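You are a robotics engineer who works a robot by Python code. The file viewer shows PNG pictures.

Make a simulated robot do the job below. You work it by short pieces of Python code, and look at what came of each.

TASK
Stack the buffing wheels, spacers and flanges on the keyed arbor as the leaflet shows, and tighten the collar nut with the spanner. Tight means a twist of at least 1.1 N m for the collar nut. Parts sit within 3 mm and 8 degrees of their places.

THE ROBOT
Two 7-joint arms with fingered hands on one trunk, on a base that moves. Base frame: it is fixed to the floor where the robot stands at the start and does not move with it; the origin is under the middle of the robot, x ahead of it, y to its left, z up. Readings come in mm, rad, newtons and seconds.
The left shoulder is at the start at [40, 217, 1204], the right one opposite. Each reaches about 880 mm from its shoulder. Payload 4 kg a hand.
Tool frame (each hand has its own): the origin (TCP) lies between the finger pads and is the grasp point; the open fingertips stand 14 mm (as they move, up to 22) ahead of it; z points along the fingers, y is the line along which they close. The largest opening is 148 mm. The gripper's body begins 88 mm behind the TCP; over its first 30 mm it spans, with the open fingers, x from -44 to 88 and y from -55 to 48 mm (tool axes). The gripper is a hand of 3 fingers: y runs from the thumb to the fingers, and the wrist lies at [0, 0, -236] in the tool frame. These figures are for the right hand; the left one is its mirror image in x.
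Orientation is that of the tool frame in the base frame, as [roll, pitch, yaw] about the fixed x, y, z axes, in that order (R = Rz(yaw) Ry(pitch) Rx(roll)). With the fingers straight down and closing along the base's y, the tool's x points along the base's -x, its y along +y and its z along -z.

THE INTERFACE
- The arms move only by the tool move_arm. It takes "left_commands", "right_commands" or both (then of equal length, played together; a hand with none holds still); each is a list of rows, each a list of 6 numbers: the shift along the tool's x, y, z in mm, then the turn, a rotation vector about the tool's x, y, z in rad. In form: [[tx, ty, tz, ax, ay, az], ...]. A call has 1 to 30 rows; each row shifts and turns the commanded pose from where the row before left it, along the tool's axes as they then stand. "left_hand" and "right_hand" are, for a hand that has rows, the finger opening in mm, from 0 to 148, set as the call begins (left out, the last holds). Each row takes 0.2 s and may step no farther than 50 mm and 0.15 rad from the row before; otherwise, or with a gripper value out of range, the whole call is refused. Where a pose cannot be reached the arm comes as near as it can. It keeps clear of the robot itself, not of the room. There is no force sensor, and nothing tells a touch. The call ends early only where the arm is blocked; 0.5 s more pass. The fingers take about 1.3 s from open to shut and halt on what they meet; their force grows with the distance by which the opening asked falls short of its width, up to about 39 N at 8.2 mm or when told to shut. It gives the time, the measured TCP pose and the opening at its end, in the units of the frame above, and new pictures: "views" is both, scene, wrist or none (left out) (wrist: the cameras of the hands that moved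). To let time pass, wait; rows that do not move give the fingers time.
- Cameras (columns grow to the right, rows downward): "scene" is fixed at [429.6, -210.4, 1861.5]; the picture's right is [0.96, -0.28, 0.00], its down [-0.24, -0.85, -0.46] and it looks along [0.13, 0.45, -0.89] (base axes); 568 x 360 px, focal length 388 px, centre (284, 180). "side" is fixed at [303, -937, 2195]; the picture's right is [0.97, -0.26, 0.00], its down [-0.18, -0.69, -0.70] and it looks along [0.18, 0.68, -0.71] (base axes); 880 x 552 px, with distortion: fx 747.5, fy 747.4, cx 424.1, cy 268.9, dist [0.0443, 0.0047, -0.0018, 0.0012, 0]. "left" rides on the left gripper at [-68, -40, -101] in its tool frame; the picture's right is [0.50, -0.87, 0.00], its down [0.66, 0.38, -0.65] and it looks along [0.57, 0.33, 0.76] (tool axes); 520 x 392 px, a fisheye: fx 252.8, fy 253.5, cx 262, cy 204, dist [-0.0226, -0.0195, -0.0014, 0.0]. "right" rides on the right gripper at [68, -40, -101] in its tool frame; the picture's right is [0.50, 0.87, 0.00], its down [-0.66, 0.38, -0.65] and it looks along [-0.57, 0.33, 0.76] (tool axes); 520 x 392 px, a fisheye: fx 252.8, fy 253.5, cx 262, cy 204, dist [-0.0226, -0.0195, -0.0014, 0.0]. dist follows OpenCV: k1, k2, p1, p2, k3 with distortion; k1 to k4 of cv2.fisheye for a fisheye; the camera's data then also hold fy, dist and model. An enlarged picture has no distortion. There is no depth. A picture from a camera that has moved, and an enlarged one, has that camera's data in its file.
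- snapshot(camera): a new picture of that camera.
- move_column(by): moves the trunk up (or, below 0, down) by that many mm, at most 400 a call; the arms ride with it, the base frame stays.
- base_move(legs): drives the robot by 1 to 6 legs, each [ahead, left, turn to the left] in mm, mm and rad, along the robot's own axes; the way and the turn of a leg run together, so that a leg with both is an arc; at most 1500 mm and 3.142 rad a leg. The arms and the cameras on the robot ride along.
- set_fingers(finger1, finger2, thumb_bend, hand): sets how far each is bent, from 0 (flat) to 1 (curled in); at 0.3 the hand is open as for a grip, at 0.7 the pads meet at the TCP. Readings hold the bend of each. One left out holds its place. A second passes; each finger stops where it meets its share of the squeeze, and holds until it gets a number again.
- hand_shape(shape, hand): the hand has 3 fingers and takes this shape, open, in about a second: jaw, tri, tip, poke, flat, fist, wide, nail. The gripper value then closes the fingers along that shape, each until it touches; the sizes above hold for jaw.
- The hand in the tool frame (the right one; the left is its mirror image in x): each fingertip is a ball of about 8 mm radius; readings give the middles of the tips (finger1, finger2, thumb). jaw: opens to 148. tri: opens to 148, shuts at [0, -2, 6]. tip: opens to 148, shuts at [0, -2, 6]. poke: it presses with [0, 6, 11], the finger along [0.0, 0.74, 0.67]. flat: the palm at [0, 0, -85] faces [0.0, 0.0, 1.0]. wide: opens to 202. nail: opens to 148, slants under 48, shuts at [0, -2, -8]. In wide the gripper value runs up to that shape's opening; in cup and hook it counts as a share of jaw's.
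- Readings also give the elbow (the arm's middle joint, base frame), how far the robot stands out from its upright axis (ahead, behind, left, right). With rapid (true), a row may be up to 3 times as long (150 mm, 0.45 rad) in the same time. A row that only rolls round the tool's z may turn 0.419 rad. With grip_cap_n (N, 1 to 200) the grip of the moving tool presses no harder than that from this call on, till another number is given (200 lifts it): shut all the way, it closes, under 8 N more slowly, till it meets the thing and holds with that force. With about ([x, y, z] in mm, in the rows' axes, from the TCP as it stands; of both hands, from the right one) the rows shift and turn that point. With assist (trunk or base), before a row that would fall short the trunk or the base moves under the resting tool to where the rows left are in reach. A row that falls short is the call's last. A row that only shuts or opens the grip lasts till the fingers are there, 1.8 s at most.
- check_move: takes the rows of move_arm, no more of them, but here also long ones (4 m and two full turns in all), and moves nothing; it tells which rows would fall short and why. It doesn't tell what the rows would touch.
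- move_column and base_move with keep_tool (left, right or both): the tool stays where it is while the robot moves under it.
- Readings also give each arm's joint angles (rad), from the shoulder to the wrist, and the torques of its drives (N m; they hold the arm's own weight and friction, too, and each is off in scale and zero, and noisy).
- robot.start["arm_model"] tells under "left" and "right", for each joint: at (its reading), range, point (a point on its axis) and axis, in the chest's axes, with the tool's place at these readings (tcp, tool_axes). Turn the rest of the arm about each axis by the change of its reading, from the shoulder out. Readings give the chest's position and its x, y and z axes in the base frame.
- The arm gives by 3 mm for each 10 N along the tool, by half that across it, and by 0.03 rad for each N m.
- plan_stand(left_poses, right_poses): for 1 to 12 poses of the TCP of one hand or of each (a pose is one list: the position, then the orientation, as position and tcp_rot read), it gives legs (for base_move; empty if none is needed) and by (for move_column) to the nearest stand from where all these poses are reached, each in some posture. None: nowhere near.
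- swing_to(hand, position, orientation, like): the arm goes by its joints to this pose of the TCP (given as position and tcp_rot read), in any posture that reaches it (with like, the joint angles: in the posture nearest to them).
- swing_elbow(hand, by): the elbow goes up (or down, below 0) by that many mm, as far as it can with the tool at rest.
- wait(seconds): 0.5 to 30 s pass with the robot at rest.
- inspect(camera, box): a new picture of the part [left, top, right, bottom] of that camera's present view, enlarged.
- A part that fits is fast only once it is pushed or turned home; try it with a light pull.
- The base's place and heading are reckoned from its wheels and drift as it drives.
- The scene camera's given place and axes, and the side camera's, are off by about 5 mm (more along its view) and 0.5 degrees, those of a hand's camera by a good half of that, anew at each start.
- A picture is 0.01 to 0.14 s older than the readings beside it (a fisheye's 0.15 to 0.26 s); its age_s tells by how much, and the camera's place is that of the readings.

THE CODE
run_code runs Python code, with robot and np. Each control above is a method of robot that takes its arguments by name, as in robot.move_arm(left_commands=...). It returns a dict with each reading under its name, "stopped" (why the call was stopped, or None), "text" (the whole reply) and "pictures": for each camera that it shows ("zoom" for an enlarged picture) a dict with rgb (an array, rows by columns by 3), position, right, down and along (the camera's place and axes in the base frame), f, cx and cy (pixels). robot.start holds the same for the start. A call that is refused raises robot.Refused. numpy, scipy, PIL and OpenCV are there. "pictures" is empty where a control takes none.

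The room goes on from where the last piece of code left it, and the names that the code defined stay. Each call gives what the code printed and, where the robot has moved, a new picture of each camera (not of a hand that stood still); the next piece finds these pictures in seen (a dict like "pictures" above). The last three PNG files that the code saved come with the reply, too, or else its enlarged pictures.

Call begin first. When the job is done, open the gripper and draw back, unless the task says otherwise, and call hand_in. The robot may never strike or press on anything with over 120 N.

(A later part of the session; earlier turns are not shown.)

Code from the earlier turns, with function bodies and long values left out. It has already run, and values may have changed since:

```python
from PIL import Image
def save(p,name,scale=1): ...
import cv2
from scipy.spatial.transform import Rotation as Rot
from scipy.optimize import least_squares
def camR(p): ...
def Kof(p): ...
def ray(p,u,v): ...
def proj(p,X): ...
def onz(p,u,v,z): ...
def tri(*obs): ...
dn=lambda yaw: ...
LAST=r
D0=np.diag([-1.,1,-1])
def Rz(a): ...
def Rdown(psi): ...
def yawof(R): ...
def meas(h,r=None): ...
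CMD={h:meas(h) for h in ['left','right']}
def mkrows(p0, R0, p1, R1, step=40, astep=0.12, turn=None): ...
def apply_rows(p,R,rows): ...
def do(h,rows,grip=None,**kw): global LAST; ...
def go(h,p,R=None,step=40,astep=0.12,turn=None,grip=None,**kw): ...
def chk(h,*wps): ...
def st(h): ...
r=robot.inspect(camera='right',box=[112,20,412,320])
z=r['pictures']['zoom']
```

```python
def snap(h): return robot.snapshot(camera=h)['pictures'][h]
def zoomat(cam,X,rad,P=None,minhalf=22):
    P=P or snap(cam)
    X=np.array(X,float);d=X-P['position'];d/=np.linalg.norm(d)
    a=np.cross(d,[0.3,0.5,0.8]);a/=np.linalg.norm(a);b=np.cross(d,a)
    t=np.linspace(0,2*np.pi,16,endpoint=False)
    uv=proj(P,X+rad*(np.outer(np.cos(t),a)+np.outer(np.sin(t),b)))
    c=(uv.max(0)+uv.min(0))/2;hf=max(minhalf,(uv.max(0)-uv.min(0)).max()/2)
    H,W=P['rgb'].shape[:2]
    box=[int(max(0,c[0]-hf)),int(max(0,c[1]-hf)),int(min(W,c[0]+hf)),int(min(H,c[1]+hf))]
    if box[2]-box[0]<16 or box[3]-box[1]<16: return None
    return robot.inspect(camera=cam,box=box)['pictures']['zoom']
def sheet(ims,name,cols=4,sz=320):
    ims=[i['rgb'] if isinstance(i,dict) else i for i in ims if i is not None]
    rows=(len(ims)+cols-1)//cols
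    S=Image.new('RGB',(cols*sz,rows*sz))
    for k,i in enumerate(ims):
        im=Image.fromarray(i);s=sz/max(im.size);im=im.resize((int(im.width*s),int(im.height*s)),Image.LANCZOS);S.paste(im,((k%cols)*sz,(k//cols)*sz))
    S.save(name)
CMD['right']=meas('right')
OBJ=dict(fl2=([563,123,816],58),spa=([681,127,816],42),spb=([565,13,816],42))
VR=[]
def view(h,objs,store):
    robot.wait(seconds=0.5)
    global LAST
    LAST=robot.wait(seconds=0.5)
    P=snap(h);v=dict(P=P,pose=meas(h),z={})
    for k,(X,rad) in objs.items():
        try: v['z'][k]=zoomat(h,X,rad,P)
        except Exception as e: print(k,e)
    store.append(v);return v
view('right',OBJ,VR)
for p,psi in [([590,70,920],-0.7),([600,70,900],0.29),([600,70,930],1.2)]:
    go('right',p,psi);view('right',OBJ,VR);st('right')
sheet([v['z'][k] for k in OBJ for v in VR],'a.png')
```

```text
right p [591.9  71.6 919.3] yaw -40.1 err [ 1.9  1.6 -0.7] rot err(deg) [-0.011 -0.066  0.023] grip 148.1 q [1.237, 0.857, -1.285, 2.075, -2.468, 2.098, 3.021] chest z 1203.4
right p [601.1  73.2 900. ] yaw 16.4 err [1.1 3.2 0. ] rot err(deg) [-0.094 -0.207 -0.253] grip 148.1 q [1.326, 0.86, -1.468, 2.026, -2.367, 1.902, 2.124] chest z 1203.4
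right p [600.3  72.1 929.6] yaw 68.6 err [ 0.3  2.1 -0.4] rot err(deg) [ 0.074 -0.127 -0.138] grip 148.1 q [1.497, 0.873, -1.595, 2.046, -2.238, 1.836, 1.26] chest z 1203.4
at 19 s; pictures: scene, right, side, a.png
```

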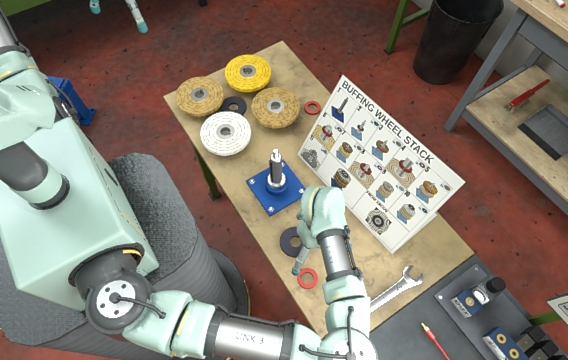

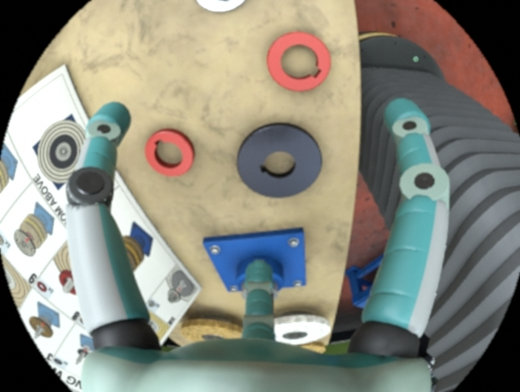

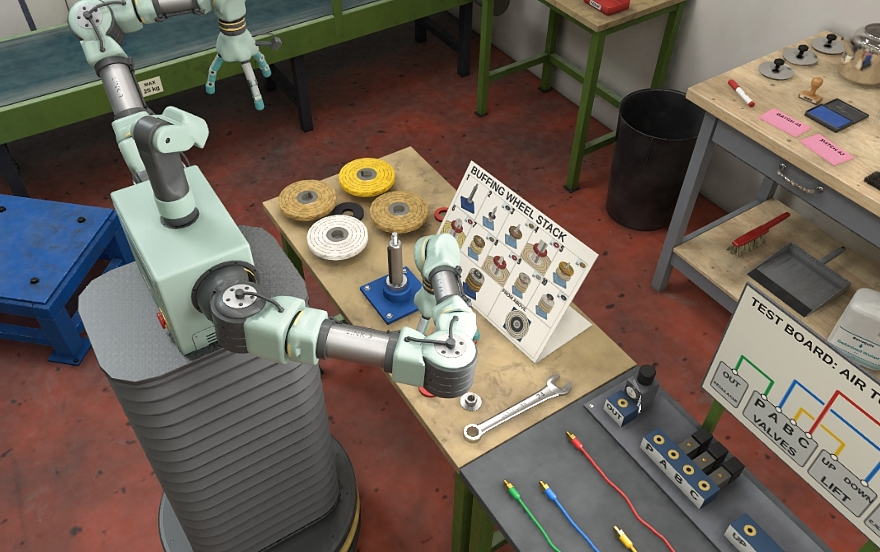

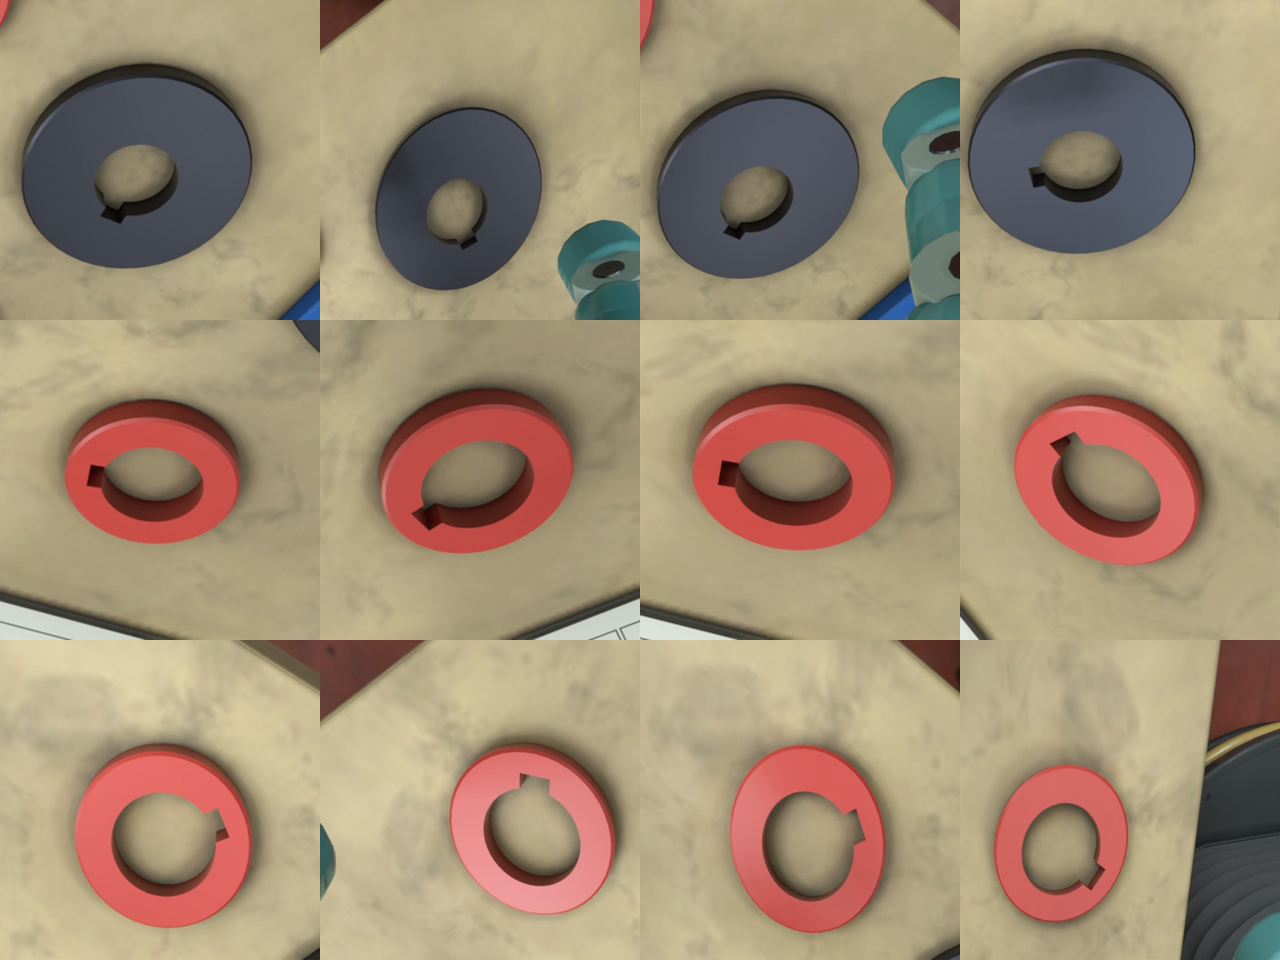

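```python
def tilt(psi,ax,ay): return Rot.from_rotvec([ax,ay,0]).as_matrix()@Rdown(psi)
seq=[([600,70,920],Rdown(2.1)),([590,60,910],Rdown(3.0)),([590,70,930],Rdown(3.9)),([590,70,930],tilt(3.0,0.3,0)),([580,70,930],tilt(2.1,0,-0.35)),([590,70,940],tilt(1.0,0.35,-0.1)),([570,70,940],tilt(0.2,0.0,-0.35)),([590,60,940],tilt(0.2,-0.1,0.15))]
for p,R in seq:
    t=chk('right',(p,R))
    if not t.startswith('every'): print(t);continue
    go('right',p,R);view('right',OBJ,VR);st('right')
sheet([v['z'][k] for k in OBJ for v in VR[4:]],'a.png',cols=8,sz=200)
```

```text
right p [599.9  70.9 920.7] yaw 120.4 err [-0.1  0.9  0.7] rot err(deg) [-0.044 -0.264  0.092] grip 148.1 q [1.573, 0.864, -1.73, 2.044, -2.173, 1.714, 0.422] chest z 1203.4
right p [592.2  62.2 911.7] yaw 172.0 err [2.2 2.2 1.7] rot err(deg) [ 0.204 -0.029  0.091] grip 148.1 q [1.63, 0.88, -1.869, 2.077, -2.135, 1.581, -0.405] chest z 1210.3
right p [590.1  72.1 930.3] yaw -136.6 err [0.1 2.1 0.3] rot err(deg) [ 0.066  0.063 -0.023] grip 148.1 q [1.751, 0.84, -1.965, 2.079, -2.042, 1.525, -1.264] chest z 1210.3
right p [590.4  71.9 930.5] yaw 171.6 err [0.4 1.9 0.5] rot err(deg) [ 0.263 -0.366  0.008] grip 148.1 q [1.546, 1.066, -1.73, 2.121, -1.988, 1.328, -0.469] chest z 1210.3
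right p [580.1  72.5 930.8] yaw 122.3 err [0.1 2.5 0.8] rot err(deg) [ 0.041 -0.193  0.401] grip 148.1 q [1.578, 0.871, -1.794, 2.402, -2.655, 1.834, 0.756] chest z 1204.9
right p [590.8  70.9 941.9] yaw 58.5 err [0.8 0.9 1.9] rot err(deg) [-0.168 -0.265  0.163] grip 148.1 q [1.208, 1.107, -1.272, 2.215, -2.196, 1.522, 1.497] chest z 1205.4
right p [571.2  72.5 940.2] yaw 10.8 err [1.2 2.5 0.2] rot err(deg) [ 0.171 -0.33   0.038] grip 148.1 q [1.304, 0.874, -1.429, 2.44, -2.838, 2.161, 2.407] chest z 1205.9
right p [590.6  60.6 940.3] yaw 12.1 err [0.6 0.6 0.3] rot err(deg) [ 0.056 -0.208  0.304] grip 148.1 q [1.361, 0.812, -1.384, 1.937, -2.354, 2.215, 1.995] chest z 1205.9
at 46 s; pictures: scene, right, side, a.png
```

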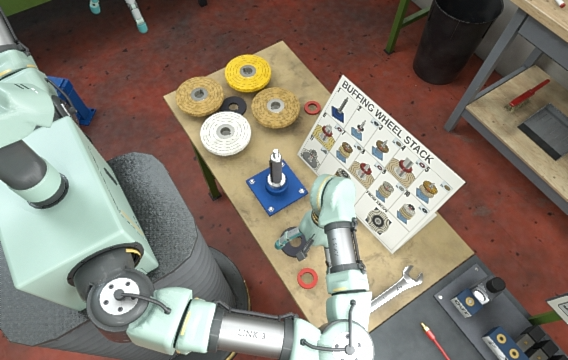

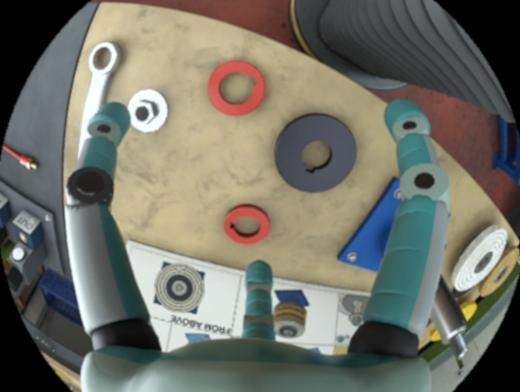

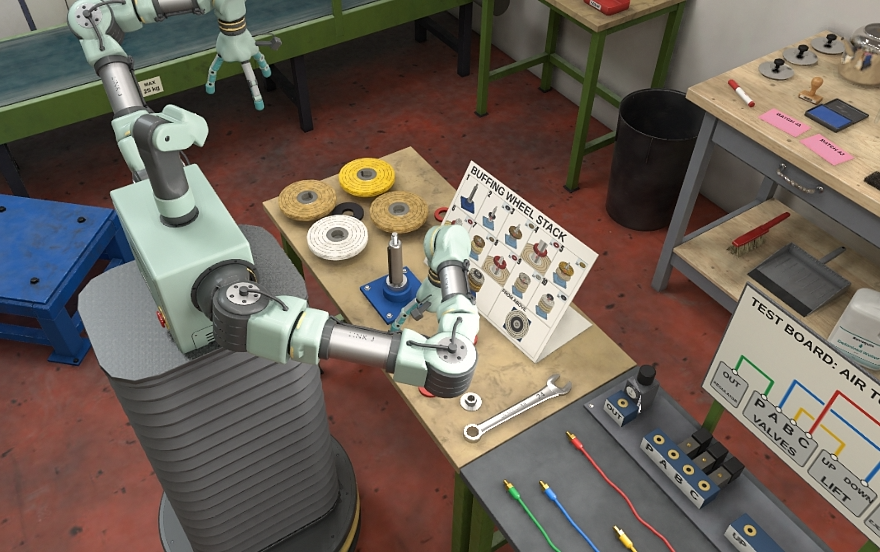

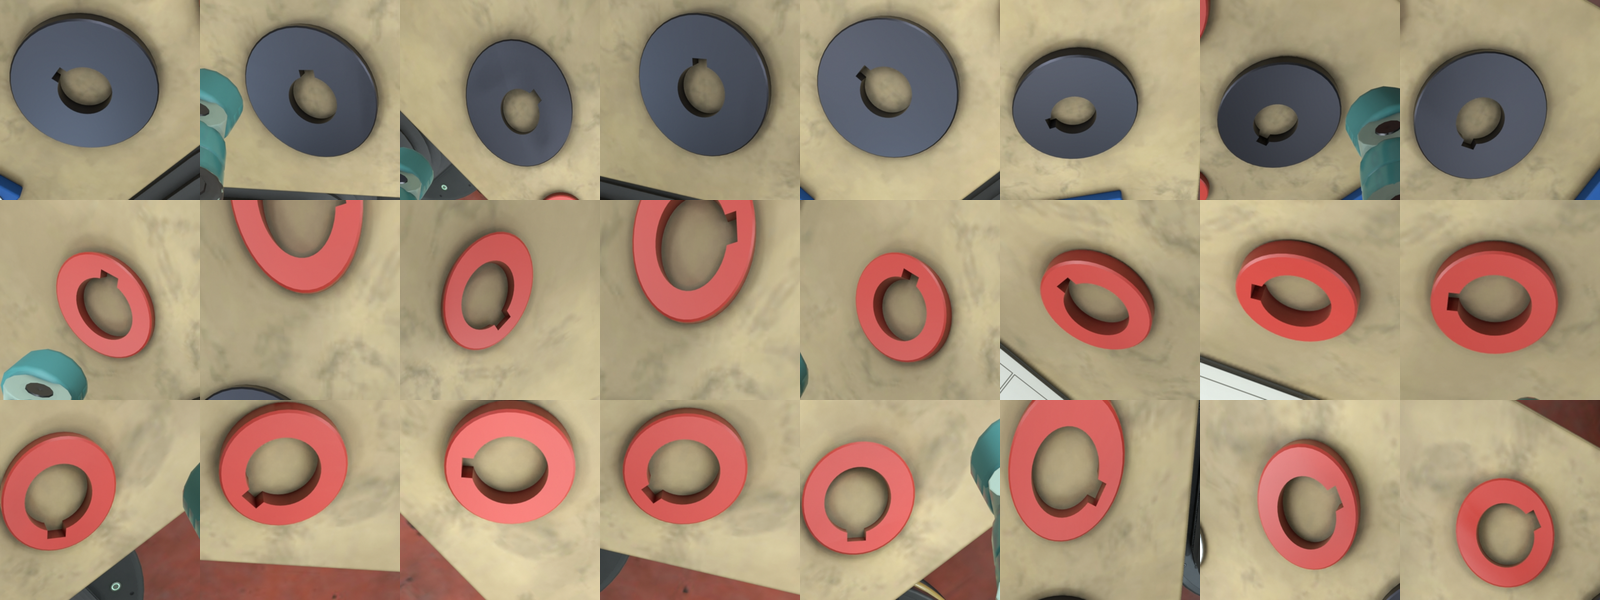

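```python
from scipy.ndimage import map_coordinates,gaussian_filter,gaussian_filter1d
def refine_pts(rgb,pts,nrm,w=4,sig=1.0):
    im=gaussian_filter(rgb.astype(float),(sig,sig,0))
    s=np.arange(-w,w+.01,0.25)
    Q=pts[:,None,:]+s[None,:,None]*nrm[:,None,:]
    prof=np.stack([map_coordinates(im[...,c],[Q[...,1],Q[...,0]],order=1,mode='nearest') for c in range(3)],-1)
    g=np.linalg.norm(gaussian_filter1d(prof,3,axis=1,order=1),axis=-1)*4
    i=g.argmax(1);ok=(i>0)&(i<len(s)-1);i=np.clip(i,1,len(s)-2);k=np.arange(len(i))
    a,b,c=g[k,i-1],g[k,i],g[k,i+1];off=0.5*(a-c)/np.minimum(a-2*b+c,-1e-9)
    H,W=rgb.shape[:2]
    out=pts+(s[i]+off*.25)[:,None]*nrm
    ok&=(out[:,0]>4)&(out[:,0]<W-5)&(out[:,1]>4)&(out[:,1]<H-5)
    return out,b,ok
def maskof(rgb,kind):
    a=gaussian_filter(rgb.astype(float),(1,1,0));R,G,B=a[...,0],a[...,1],a[...,2];S=R+G+B+1
    if kind=='red': return (R-G)/S>0.12
    if kind=='black': return ((R-B)<16)&((G-R)<22)&(S<460)|(S<150)&((G-R)<15)
def ring_contours(z,kind,X,n=80):
    m=cv2.morphologyEx(maskof(z['rgb'],kind).astype(np.uint8),cv2.MORPH_OPEN,np.ones((5,5),np.uint8))
    cs,hi=cv2.findContours(m,cv2.RETR_CCOMP,cv2.CHAIN_APPROX_NONE)
    c0=proj(z,X)[0];best=None
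    for i,c in enumerate(cs):
        if hi[0][i][3]<0 and cv2.contourArea(c)>4000:
            d=np.linalg.norm(c[:,0].mean(0)-c0)
            if best is None or d<best[0]: best=(d,i)
    if best is None: return None,None
    i=best[1];holes=[j for j in range(len(cs)) if hi[0][j][3]==i and cv2.contourArea(cs[j])>500]
    out=[]
    for j in [i,max(holes,key=lambda j:cv2.contourArea(cs[j])) if holes else None]:
        if j is None: out.append(np.zeros((0,2)));continue
        c=gaussian_filter1d(cs[j][:,0].astype(float),4,axis=0,mode='wrap');t=np.roll(c,-2,0)-np.roll(c,2,0);t/=np.linalg.norm(t,axis=1)[:,None]+1e-9
        idx=np.linspace(0,len(c)-1,n).astype(int)
        p,g,ok=refine_pts(z['rgb'],c[idx],np.c_[t[idx,1],-t[idx,0]])
        out.append(p[ok])
    return out
def dirs_cam(z,uv):
    d=np.c_[(uv[:,0]-z['cx'])/z['f'],(uv[:,1]-z['cy'])/z['f'],np.ones(len(uv))];return d/np.linalg.norm(d,axis=1)[:,None]
def rad_seg(o,d,c,z0,z1):
    a=(o+d*((z0-o[2])/d[:,2])[:,None])[:,:2]-c;b=(o+d*((z1-o[2])/d[:,2])[:,None])[:,:2]-c
    e=b-a;s=np.clip(-(a*e).sum(1)/((e*e).sum(1)+1e-12),0,1)
    return np.linalg.norm(a+s[:,None]*e,axis=1),np.maximum(np.linalg.norm(a,axis=1),np.linalg.norm(b,axis=1))
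KIND=dict(fl2='black',spa='red',spb='red',fl1='black',spc='red')
def extract(V,OBJ):
    E=[]
    for vi,v in enumerate(V):
        for k,z in v['z'].items():
            if z is None or k not in KIND: continue
            o,i=ring_contours(z,KIND[k],OBJ[k][0])
            if o is None: continue
            E.append((vi,k,dirs_cam(z,o),dirs_cam(z,i)))
    return E
def corr(P,m):
    R=camR(P).T;return np.array(P['position'])+R@m[:3],R@Rot.from_rotvec(m[3:6]).as_matrix()
ER=extract(VR,OBJ);names=list(OBJ)
def res(x,free):
    m=x[:6];zb=x[6];out=[]
    g=dict(red=x[7:11],black=x[11:15]);C=x[15:21].reshape(3,2);dv=x[21:].reshape(-1,6)
    for vi,k,do_,di in ER:
        o,R=corr(VR[vi]['P'],m)
        if free: o=o+dv[vi,:3];R=Rot.from_rotvec(dv[vi,3:]*1e-3).as_matrix()@R
        Ro,Ri,th,ch=g[KIND[k]];c=C[names.index(k)]
        out.append((rad_seg(o,do_@R.T,c,zb+ch,zb+th-ch)[0]-Ro)/0.15)
        if len(di): out.append((rad_seg(o,di@R.T,c,zb,zb+th)[1]-Ri)/0.15)
    return np.concatenate(out)
x0=np.r_[np.zeros(6),806,27,15.5,8,.5,44,15.5,7,.5,[557,125,675,128,559,14]]
s=least_squares(res,x0,args=(False,),loss='soft_l1',f_scale=10,x_scale='jac')
s=least_squares(res,s.x,args=(False,),loss='cauchy',f_scale=3,x_scale='jac')
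print(s.x[:3],np.degrees(s.x[3:6]),s.x[6:]);print('med res mm',np.median(abs(s.fun))*.15)
def res2(x):
    r=res(x,True);r=np.sign(r)*np.sqrt(np.log1p(r*r))/3
    dv=x[21:].reshape(-1,6);return np.r_[r,dv[:,:3].ravel()/0.4,dv[:,3:].ravel()/1.5]
s2=least_squares(res2,np.r_[s.x,np.zeros(6*len(VR))],x_scale='jac',max_nfev=40)
print(s2.x[:3],np.degrees(s2.x[3:6]),s2.x[6:21]);print(s2.x[21:].reshape(-1,6));print('med',np.median(abs(res(s2.x,True)))*.15)
cov=np.linalg.inv(s2.jac.T@s2.jac);print(np.sqrt(np.diag(cov))[:21])
```

```text
[1.749 0.754 1.698] [-0.018  0.098  0.401] [798.873  27.711  16.588  10.678   1.229  44.552  16.556  10.87    1.563 571.429 129.611 688.969 131.859 573.62   21.579]
med res mm 0.4045990279576231
[ 2.419 -0.731  0.562] [-0.337 -0.047  0.299] [798.409  27.9    16.431   9.939   0.916  44.863  16.409   9.725   0.896 571.328 129.857 689.812 132.339 573.641  21.299]
[[-0.049 -0.316 -0.366 -0.633  1.128  0.748]
 [ 0.19   0.241  0.174  0.249 -0.291 -0.29 ]
 [ 0.196 -0.322  0.318 -0.64   0.279 -0.931]
 [-0.266  0.217  0.125  0.609  0.907 -0.377]
 [-0.26   0.511 -0.369  0.959  0.381  1.727]
 [ 0.017  0.765  0.193  1.8    0.429 -0.916]
 [-0.098 -0.469 -0.608 -0.656 -0.138  0.127]
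 [ 0.194 -0.034 -0.068 -0.168 -0.933 -0.176]
 [ 0.28  -0.628  0.232 -1.55  -1.13   0.297]
 [-0.297 -0.452  0.221 -0.534 -0.653  0.671]
 [ 0.186  0.313  0.149  1.615 -0.824 -0.256]
 [-0.094  0.173 -0.     0.339 -1.162 -1.059]]
med 0.05029477898595225
[0.33  0.492 0.823 0.001 0.002 0.002 0.903 0.121 0.074 0.1   0.077 0.195 0.077 0.142 0.115 0.242 0.317 0.51  0.44  0.223 0.26 ]
at 46 s; pictures: none, as the robot has not moved
```

```python
Ms=[v['pose'][1].T@camR(v['P']).T for v in VR];ts=[v['pose'][1].T@(v['P']['position']-v['pose'][0]) for v in VR]
MR=Rot.from_matrix(Ms).mean().as_matrix();tR=np.mean(ts,0);print(MR.T,tR,np.std(ts,0))
cm=[None]+[(np.array(p,float),Rdown(a)) for p,a in [([590,70,920],-0.7),([600,70,900],0.29),([600,70,930],1.2)]]+[(np.array(p,float),R) for p,R in seq]
# per-view pose from pictures only (weak prior)
def res3(x):
    xx=np.r_[s2.x[:21],x];r=res(xx,True);r=np.sign(r)*np.sqrt(np.log1p(r*r))
    dv=x.reshape(-1,6);return np.r_[r,dv[:,:3].ravel()/3,dv[:,3:].ravel()/10]
s3=least_squares(res3,s2.x[21:],x_scale='jac',max_nfev=30);dv=s3.x.reshape(-1,6)
m=s2.x[:6];A=[];B=[]
for vi,v in enumerate(VR):
    if vi==0: continue
    o,R=corr(v['P'],m);o=o+dv[vi,:3];R=Rot.from_rotvec(dv[vi,3:]*1e-3).as_matrix()@R
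    Rn=R@Rot.from_rotvec(-m[3:]).as_matrix();on=o-Rn@m[:3];Rt=Rn@MR.T;pt=on-Rt@tR
    A.append(np.r_[pt-v['pose'][0],1e3*Rot.from_matrix(Rt@v['pose'][1].T).as_rotvec()]);B.append(np.r_[pt-cm[vi][0],1e3*Rot.from_matrix(Rt@cm[vi][1].T).as_rotvec()])
A=np.array(A);B=np.array(B);print('true-meas\n',A,'\n',A.std(0));print('true-cmd\n',B,'\n',B.std(0),B.mean(0))
```

```text
[[ 0.5    0.866 -0.   ]
 [-0.655  0.378 -0.654]
 [-0.566  0.327  0.756]] [  68.587  -39.396 -100.692] [0.66  1.015 0.778]
true-meas
 [[-0.762  0.616  0.266 -1.209 -0.053  0.442]
 [ 0.233 -0.527 -0.369  1.019  1.32  -1.716]
 [ 0.712 -0.198  0.288 -0.867 -2.789  0.563]
 [ 1.094  1.627  0.168  0.744 -0.808 -0.326]
 [-0.789  0.645 -0.622  0.924  0.227 -0.643]
 [ 0.809  0.263  0.245 -0.361 -3.599 -0.246]
 [ 0.666 -0.446  0.155 -2.263 -2.862  1.549]
 [ 0.345 -0.112  0.242 -0.624 -0.581 -0.853]
 [ 0.197  0.018 -1.652  0.339 -0.083 -0.944]
 [-0.44  -0.145  0.046  2.095  0.209  3.25 ]
 [ 0.24   1.844  0.698 -1.407 -5.246 -0.515]] 
 [0.602 0.756 0.606 1.227 1.925 1.309]
true-cmd
 [[ 1.138  2.216 -0.434 -1.4   -1.199  0.85 ]
 [ 1.333  2.673 -0.369 -0.621 -2.289 -6.128]
 [ 1.012  1.902 -0.112  0.421 -5.    -1.843]
 [ 0.994  2.527  0.868 -0.029 -5.425  1.27 ]
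 [ 1.411  2.845  1.078  4.481 -0.279  0.949]
 [ 0.909  2.363  0.545  0.797 -2.504 -0.651]
 [ 1.066  1.454  0.655  2.338 -9.252  1.699]
 [ 0.445  2.388  1.042  0.081 -3.952  6.15 ]
 [ 0.997  0.918  0.248 -2.592 -4.709  1.907]
 [ 0.76   2.355  0.246  5.082 -5.555  3.913]
 [ 0.84   2.444  0.998 -0.444 -8.867  4.796]] 
 [0.253 0.538 0.532 2.246 2.727 3.193] [ 0.991  2.19   0.433  0.738 -4.457  1.174]
at 46 s; pictures: none, as the robot has not moved
```

```python
MNT={'right':s2.x[:6].copy()}
CMD['right']=(CMD['right'][0]+B.mean(0)[:3],Rot.from_rotvec(B.mean(0)[3:]*1e-3).as_matrix()@CMD['right'][1])
AX=np.array([569,303.])
OA=dict(top=([*AX,1000],42),all=([*AX,930],130),low=([*AX,865],50))
VA=[]
go('right',[560,80,1100],0.3)
for p,psi in [([*AX,1090],0.3),([*AX,1080],-0.9),([*AX,1080],1.5),([*AX,1080],2.9)]:
    t=chk('right',(p,psi))
    if not t.startswith('every'): print(t);continue
    go('right',p,psi);v=view('right',OA,VA);v['cmd']=CMD['right'];st('right')
sheet([v['z'][k] for k in OA for v in VA],'a.png',cols=len(VA),sz=400)
```

```text
right p [ 570.3  303.2 1088.7] yaw 17.2 err [ 1.3  0.2 -1.3] rot err(deg) [-0.083  0.154 -0.023] grip 148.1 q [1.676, 0.208, -1.325, 1.607, -2.304, 2.314, 2.136] chest z 1205.9
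right p [ 568.4  302.7 1080.7] yaw -51.5 err [-0.6 -0.3  0.7] rot err(deg) [0.248 0.24  0.023] grip 148.1 q [1.511, 0.159, -1.108, 1.625, -2.777, 2.719, 3.037] chest z 1204.2
right p [ 568.2  301.8 1079.5] yaw 86.1 err [-0.8 -1.2 -0.5] rot err(deg) [-0.1    0.213  0.148] grip 148.1 q [1.761, 0.229, -1.475, 1.621, -2.093, 2.096, 1.058] chest z 1204.2
right p [ 568.1  302.1 1079.7] yaw 166.1 err [-0.9 -0.9 -0.3] rot err(deg) [ 0.144  0.201 -0.081] grip 148.1 q [1.852, 0.234, -1.604, 1.623, -1.923, 1.93, -0.276] chest z 1203.7
at 64 s; pictures: scene, right, side, a.png
```

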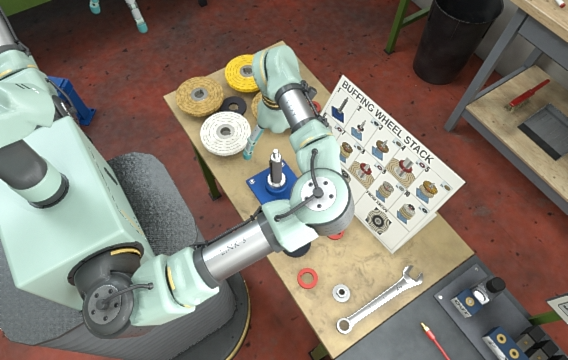

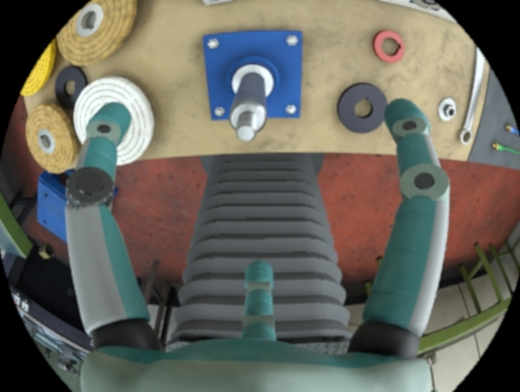

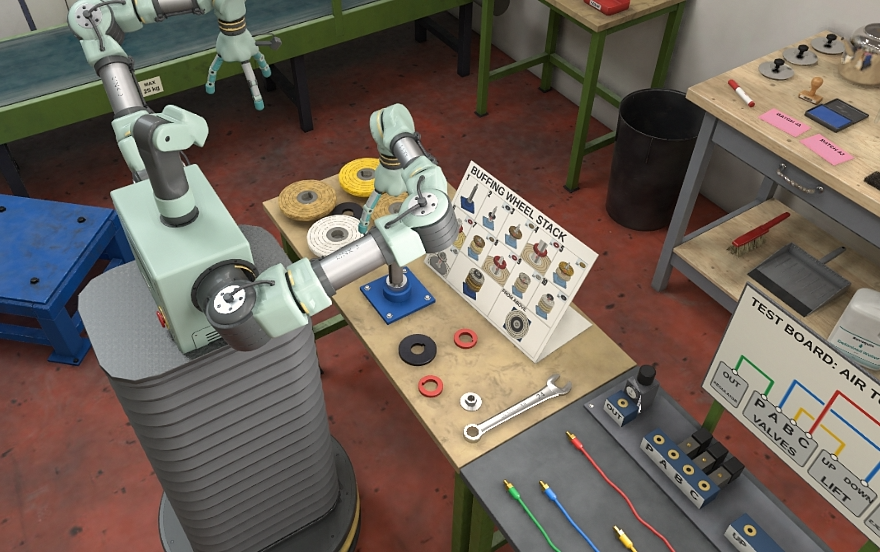

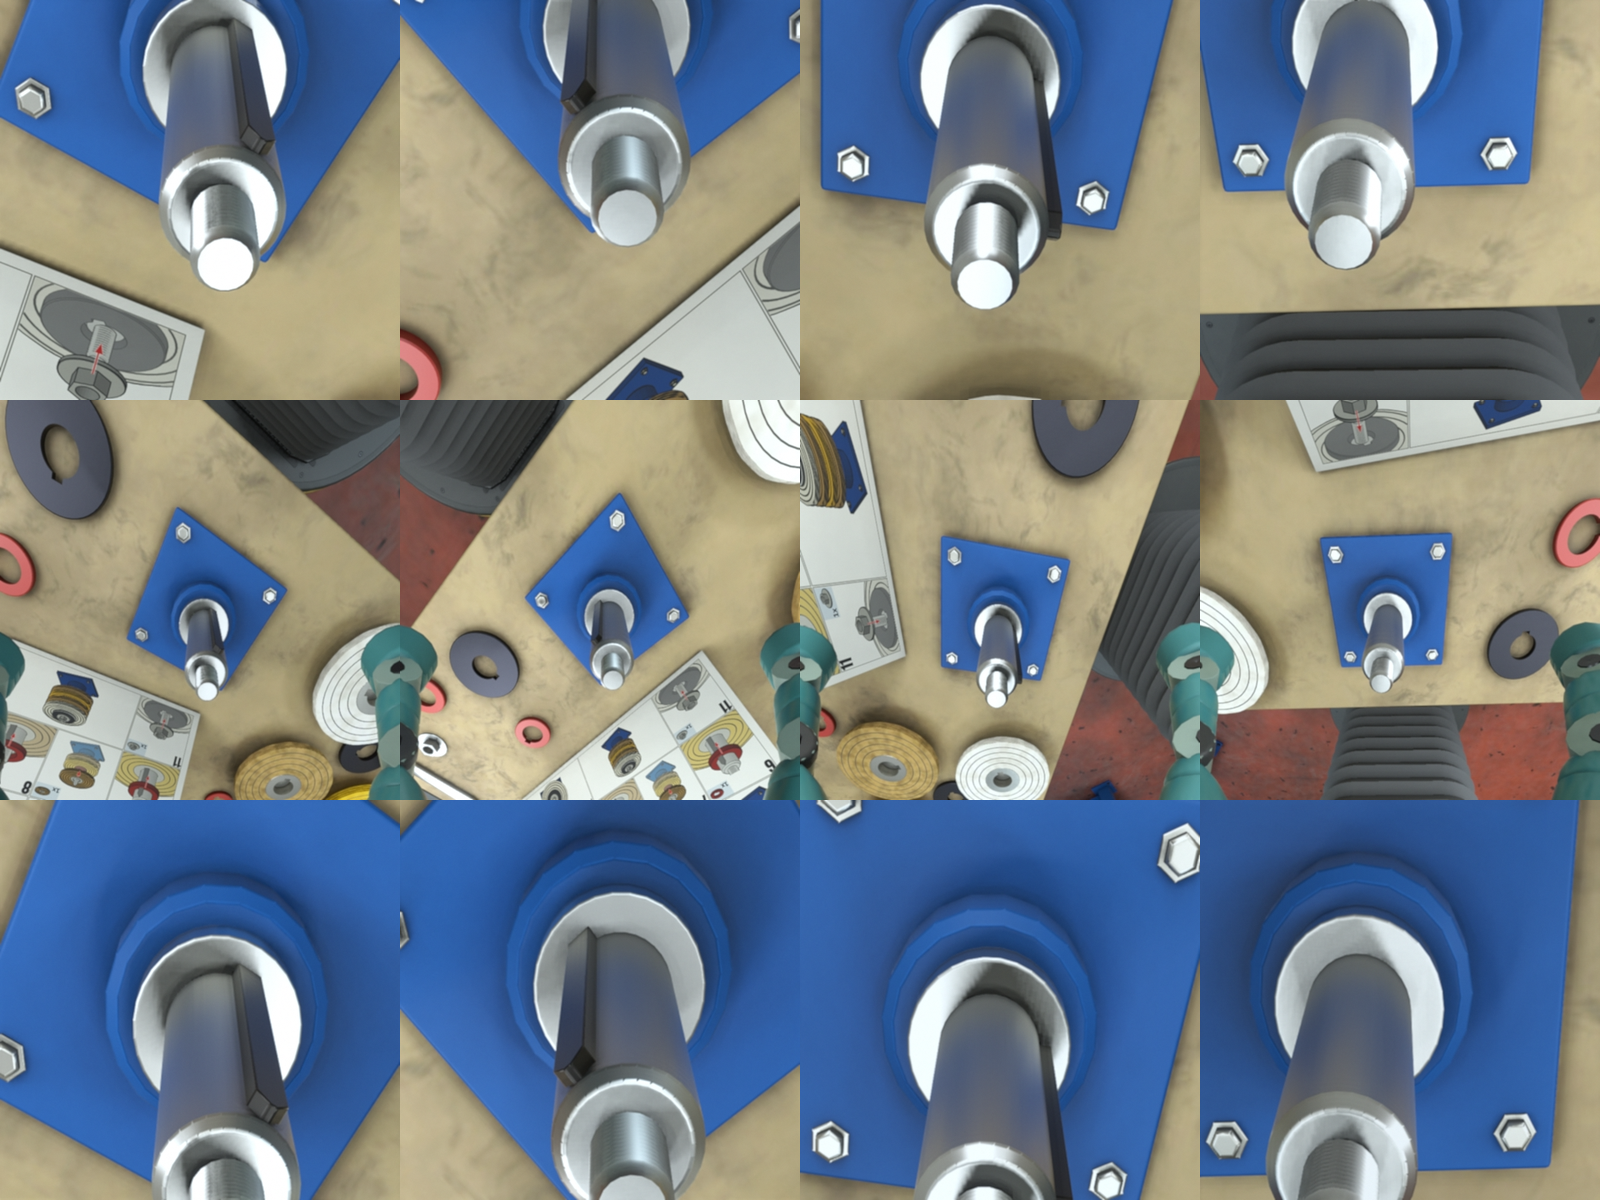

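```python
AX=np.array([571,304.])
OA=dict(top=([*AX,995],36),all=([*AX,930],130),low=([*AX,860],50))
for p,psi in [([*AX,1030],2.9),([*AX,1030],1.35),([*AX,1030],-0.235)]:
    go('right',p,psi);v=view('right',OA,VA);v['cmd']=CMD['right'];st('right')
sheet([v['z']['top'] for v in VA[-3:]],'a.png',cols=3,sz=520)
save(VA[-1]['z']['top'],'b.png',2)
save(VA[-1]['z']['low'],'c.png',2)
```

```text
right p [ 569.7  303.2 1029.7] yaw 166.1 err [-1.3 -0.8 -0.3] rot err(deg) [ 0.144  0.201 -0.081] grip 148.1 q [1.761, 0.237, -1.635, 1.658, -1.977, 1.854, -0.213] chest z 1203.7
right p [ 570.6  304.7 1029.4] yaw 77.4 err [-0.4  0.7 -0.6] rot err(deg) [0.088 0.132 0.034] grip 148.1 q [1.658, 0.234, -1.48, 1.651, -2.173, 2.056, 1.246] chest z 1202.2
right p [ 569.4  303.9 1029.3] yaw -13.3 err [-1.6 -0.1 -0.7] rot err(deg) [ 0.033 -0.008  0.138] grip 148.1 q [1.501, 0.206, -1.269, 1.656, -2.505, 2.363, 2.642] chest z 1204.2
at 75 s; pictures: scene, right, side, a.png, b.png, c.png
```

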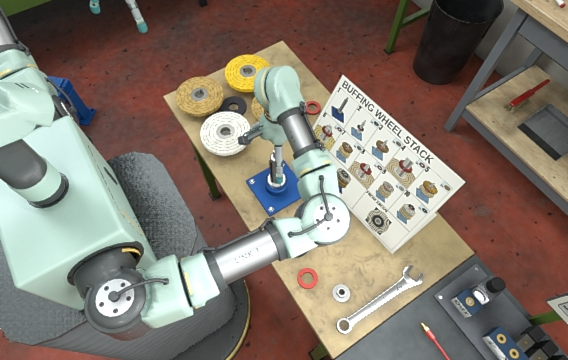

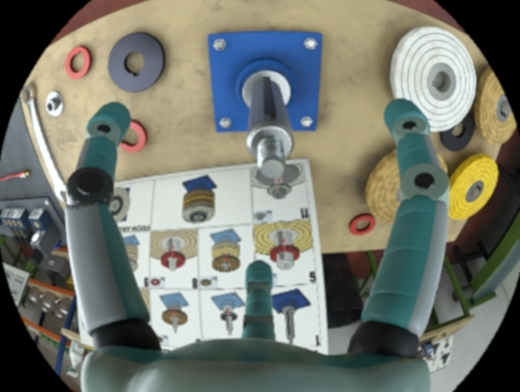

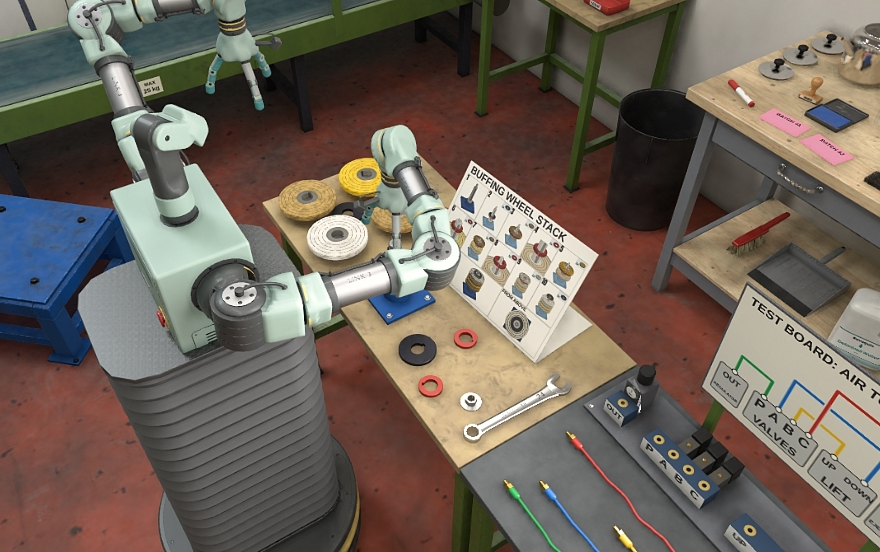

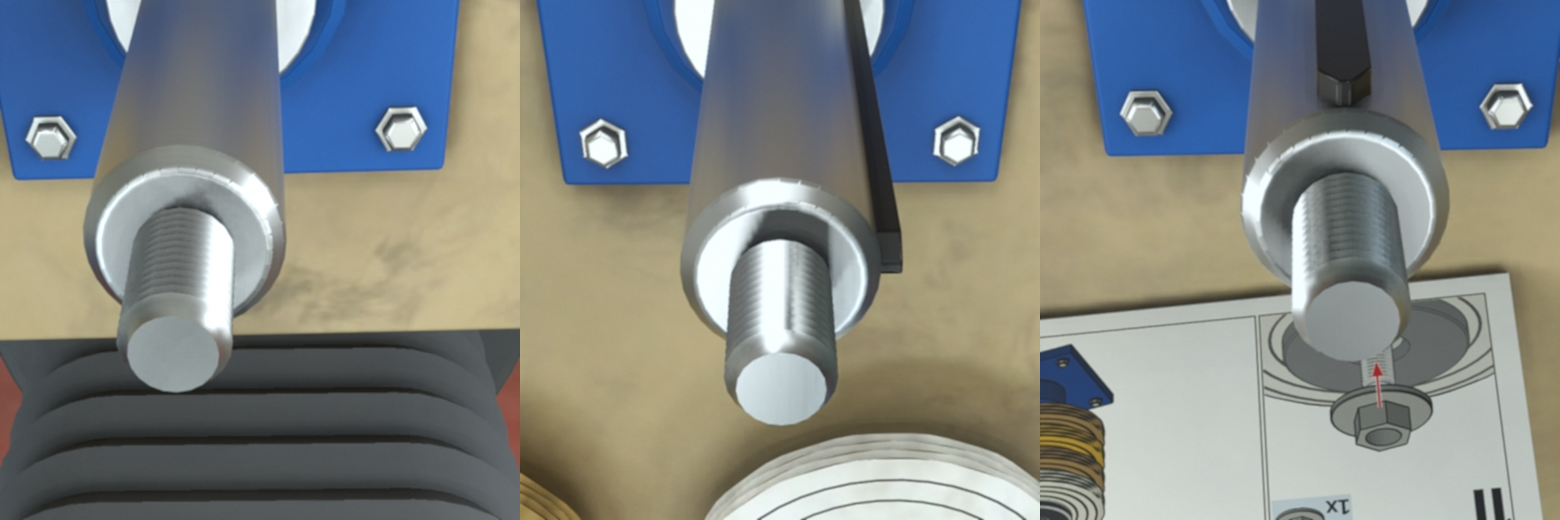

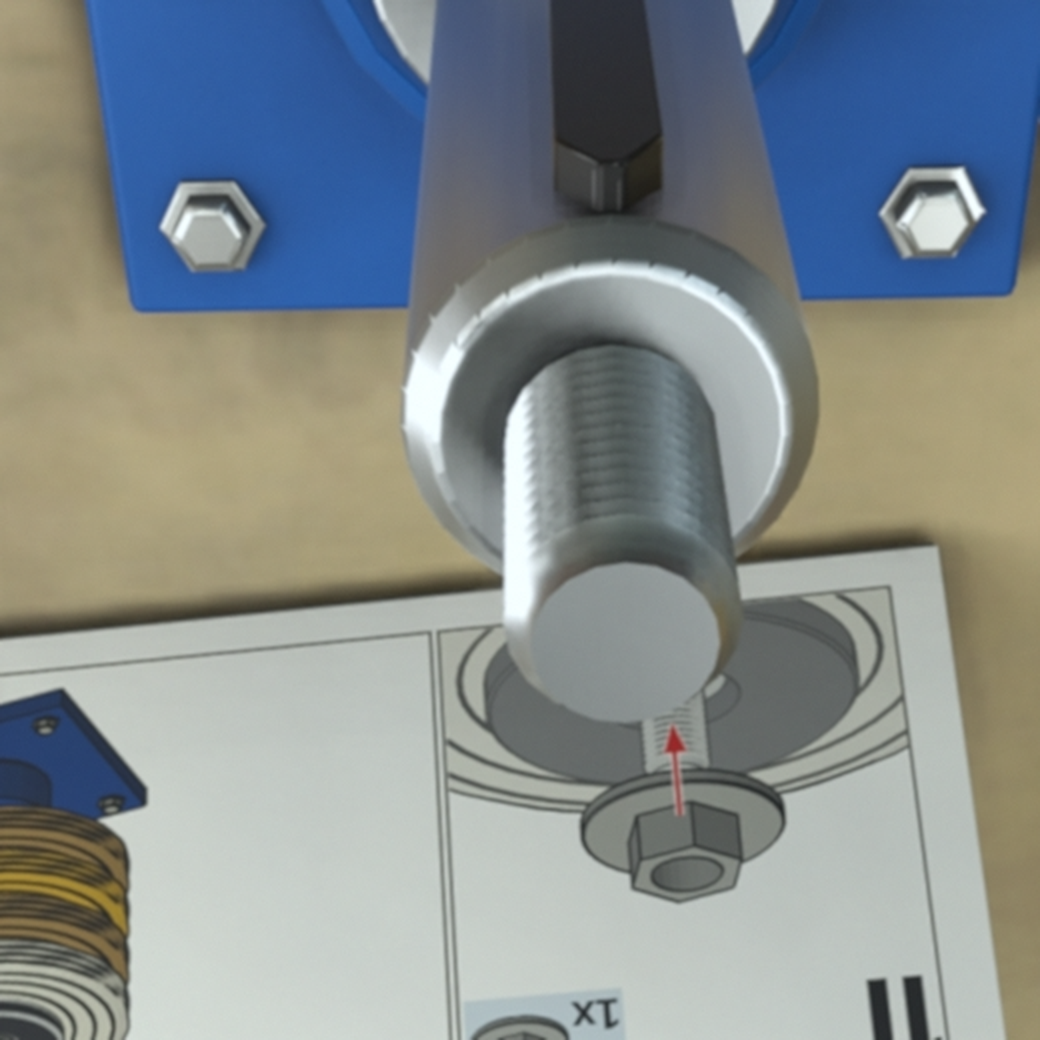

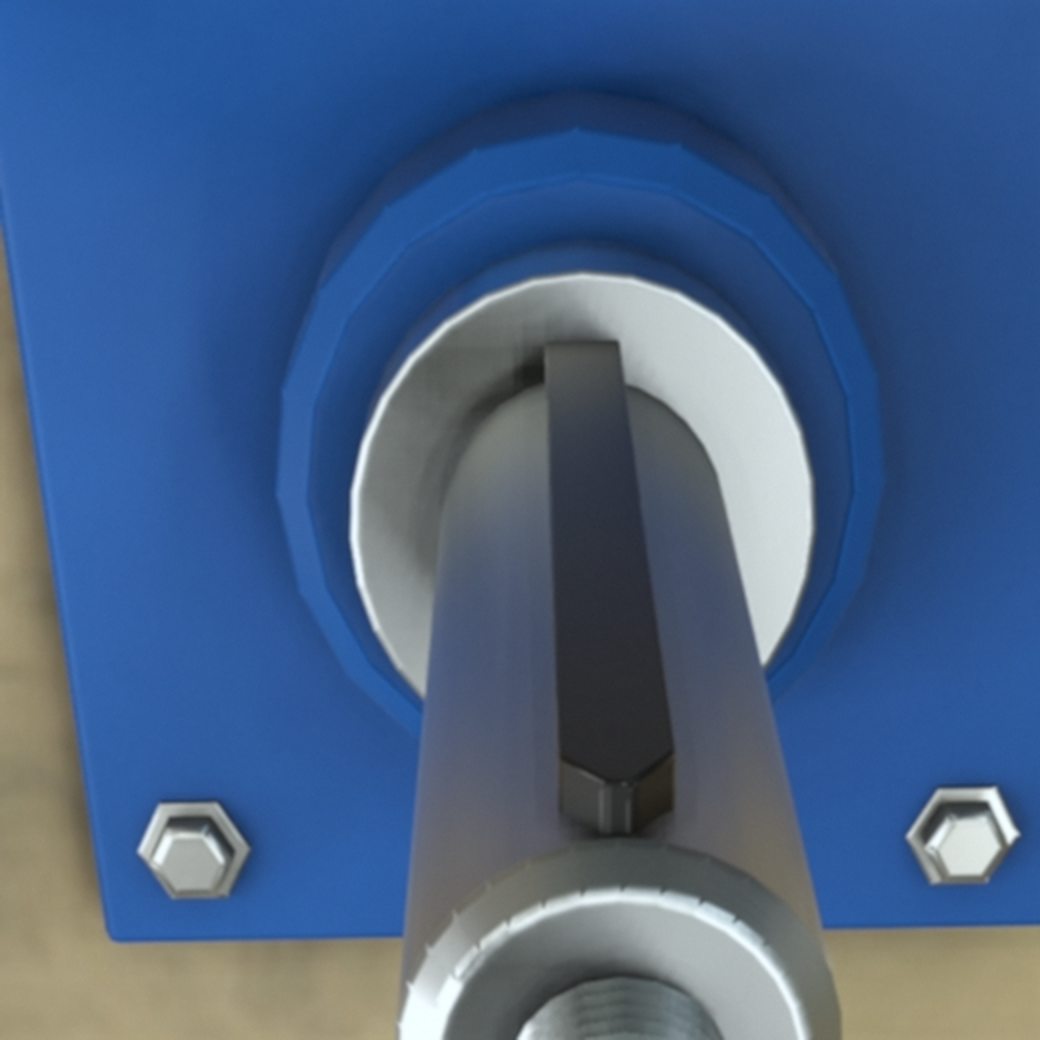

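```python
MOUNT={'right':(np.array([68.,-40,-101]),MR)}
def setpose(z,o,R):
    q=dict(z);q['position']=np.array(o);q['right'],q['down'],q['along']=R[:,0],R[:,1],R[:,2];return q
def cal(z,h):
    if z is None: return None
    return setpose(z,*corr(z,MNT[h]))
def draw(z,curves,scale=2,cols=None):
    im=np.array(Image.fromarray(z['rgb']).resize((z['rgb'].shape[1]*scale,z['rgb'].shape[0]*scale),Image.LANCZOS))
    for i,c in enumerate(curves):
        uv=(proj(z,c)+0.5)*scale-0.5
        col=(cols[i] if cols else [(0,255,0),(255,0,255),(0,255,255),(255,128,0)][i%4])
        cv2.polylines(im,[np.round(np.clip(uv,-2e4,2e4)*16).astype(np.int32)],False,col,1,cv2.LINE_AA,4)
    return im
def circ(c,r,n=72,a0=0,a1=2*np.pi,R=np.eye(3)):
    t=np.linspace(a0,a1,n);return np.array(c,float)+r*np.c_[np.cos(t),np.sin(t),0*t]@R.T
T3=[cal(v['z']['top'],'right') for v in VA[-3:]]
print('stud top',tri((T3[0],173,352),(T3[1],260,389),(T3[2],313,322)))
print('shaft top',tri((T3[0],185,243),(T3[1],260,272),(T3[2],307,213)))
L=cal(VA[-1]['z']['low'],'right');L0=cal(VA[0]['z']['low'],'right');L2=cal(VA[2]['z']['low'],'right');L3=cal(VA[3]['z']['low'],'right')
print('collar',tri((L,582/2,520/2),(L0,217*1.3,(1025-800)*1.3),(L2,(990-800)*1.3,(1043-800)*1.3),(L3,(1360-1200)*1.3,(1003-800)*1.3)))
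print('key tip',tri((T3[2],608/2,166/2),(T3[1],901-520,271)))
print('key shoulder',tri((T3[2],555/2,143/2),(T3[1],901-520,232)))
```

```text
stud top (array([ 566.383,  312.06 , 1010.777]), [0.4, 0.4, 0.2])
shaft top (array([566.318, 312.017, 980.342]), [0.5, 0.7, 0.4])
collar (array([566.321, 312.477, 851.841]), [0.6, 0.9, 1.3, 0.8])
key tip (array([547.932, 306.05 , 979.233]), [0.0, 0.0])
key shoulder (array([549.095, 302.338, 974.096]), [0.2, 0.2])
at 75 s; pictures: none, as the robot has not moved
```

```python
def edges_on(z,pts3,tan3,w=5,gmin=2.0):
    uv=proj(z,pts3);t=proj(z,pts3+0.05*tan3)-uv;t/=np.linalg.norm(t,axis=1)[:,None]+1e-12;n=np.c_[t[:,1],-t[:,0]]
    p,g,ok=refine_pts(z['rgb'],uv,n,w=w);ok&=g>gmin
    return p,n,ok
def seg_hits_cyl(o,X,c,r,z0,z1):
    # does the sight line from X to o pass through the vertical cylinder?
    d=o-X;lo=np.clip((z0-X[:,2])/d[:,2],1e-4,1);hi=np.clip((z1-X[:,2])/d[:,2],0,1)
    a=X[:,:2]-c;e=d[:,:2];s=np.clip(-(a*e).sum(1)/(e*e).sum(1),lo,np.maximum(hi,lo))
    return (hi>lo)&(np.linalg.norm(a+s[:,None]*e,axis=1)<r)
def sil(o,c,r,z0,z1,n=20):
    v=o[:2]-c;D=np.linalg.norm(v);a=np.arctan2(v[1],v[0]);b=np.arccos(r/D);zz=np.linspace(z0,z1,n)
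    return [np.c_[np.full(n,c[0]+r*np.cos(a+s*b)),np.full(n,c[1]+r*np.sin(a+s*b)),zz] for s in (1,-1)]
def arbor_curves(x,o):
    cx,cy,zs,rs,Rs,zc,Rsh,zcol,Rcol,ka,kw,kr=x;c=np.array([cx,cy])
    a=np.arctan2(o[1]-cy,o[0]-cx);k=np.array([np.cos(ka),np.sin(ka)]);kp=np.array([-k[1],k[0]])
    cur=[circ([cx,cy,zs],rs,40)]+sil(o,c,Rs,zs-22,zs-4,8)+sil(o,c,Rsh,zcol+20,zc-2,20)+[circ([cx,cy,zc],Rsh,10,a+1.7,a+2.3),circ([cx,cy,zc],Rsh,10,a-2.3,a-1.7),circ([cx,cy,zcol],Rcol,30,a-1.7,a+1.7)]
    for s in (1,-1):
        q=c+k*kr+s*kp*kw;cur.append(np.c_[np.full(20,q[0]),np.full(20,q[1]),np.linspace(zcol+3,970,20)])
    return cur
xa=np.array([566.3,312.1,1010.8,6.0,8,980,16,851.8,25,np.radians(197),4,19.5])
ZA=[(vi,cal(v['z'][k],'right')) for vi,v in enumerate(VA) for k in ('top','low')]
dva=np.zeros((len(VA),6))
def pert(z,d): return setpose(z,z['position']+d[:3],Rot.from_rotvec(d[3:]*1e-3).as_matrix()@camR(z).T)
for w in (10,6,4,3):
    obs=[]
    for vi,z0 in ZA:
        z=pert(z0,dva[vi]);o=z['position'];cur=arbor_curves(xa,o)
        P=np.vstack(cur);Tn=np.vstack([np.gradient(c,axis=0) for c in cur]);ids=np.concatenate([[i]*len(c) for i,c in enumerate(cur)])
        p,n,ok=edges_on(z,P,Tn/np.linalg.norm(Tn,axis=1)[:,None],w=w)
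        da=(np.arctan2(o[1]-xa[1],o[0]-xa[0])-xa[9]+np.pi)%(2*np.pi)-np.pi
        if abs(da)>1.0: ok&=ids<8
        if 1.0<abs(da)<2.3: ok&=ids!=(4 if da>0 else 3)
        obs.append((vi,z0,p,n,ok))
    def f(x):
        out=[];d=x[12:].reshape(-1,6)
        for vi,z0,p,n,ok in obs:
            z=pert(z0,d[vi]);uv=proj(z,np.vstack(arbor_curves(x[:12],z['position'])))
            r=((uv-p)*n).sum(1)[ok]/(w/5);out.append(np.sign(r)*np.sqrt(np.log1p(r*r))/2)
        return np.r_[np.concatenate(out),d[:,:3].ravel()/0.5,d[:,3:].ravel()/1.5]
    s=least_squares(f,np.r_[xa,dva.ravel()],x_scale='jac',max_nfev=15);xa=s.x[:12];dva=s.x[12:].reshape(-1,6)
    print(xa,np.degrees(xa[9]))
print(dva)
sheet([draw(pert(z,dva[vi]),arbor_curves(xa,pert(z,dva[vi])['position']),1) for vi,z in ZA[-6:]],'a.png',cols=3,sz=520)
```

```text
[ 566.397  312.266 1012.042    6.103    7.849  980.243   15.972  857.689   25.645    3.448    3.854   19.319] 197.54852158947514
[ 566.377  312.296 1012.043    6.161    7.867  980.625   15.978  857.618   25.707    3.448    3.824   19.37 ] 197.54309999452101
[ 566.369  312.29  1012.039    6.159    7.876  980.64    15.979  857.604   25.712    3.448    3.818   19.36 ] 197.58336868368562
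[ 566.363  312.278 1012.039    6.159    7.883  980.629   15.981  857.593   25.713    3.449    3.792   19.364] 197.6187122473902
[[-0.391 -0.048 -0.822  0.556  1.457  0.213]
 [-0.912 -0.326 -0.417  1.556 -0.361 -0.718]
 [ 0.612 -0.644  0.05  -1.192 -1.103 -0.246]
 [ 0.214 -0.331  0.442  0.129 -1.049  0.256]
 [ 0.142 -0.097  0.421  0.049 -0.696  0.085]
 [-0.233  0.798  0.597  1.939 -0.377 -0.01 ]
 [ 0.571  0.65  -0.271 -0.569 -0.666  0.597]]
at 75 s; pictures: a.png
```

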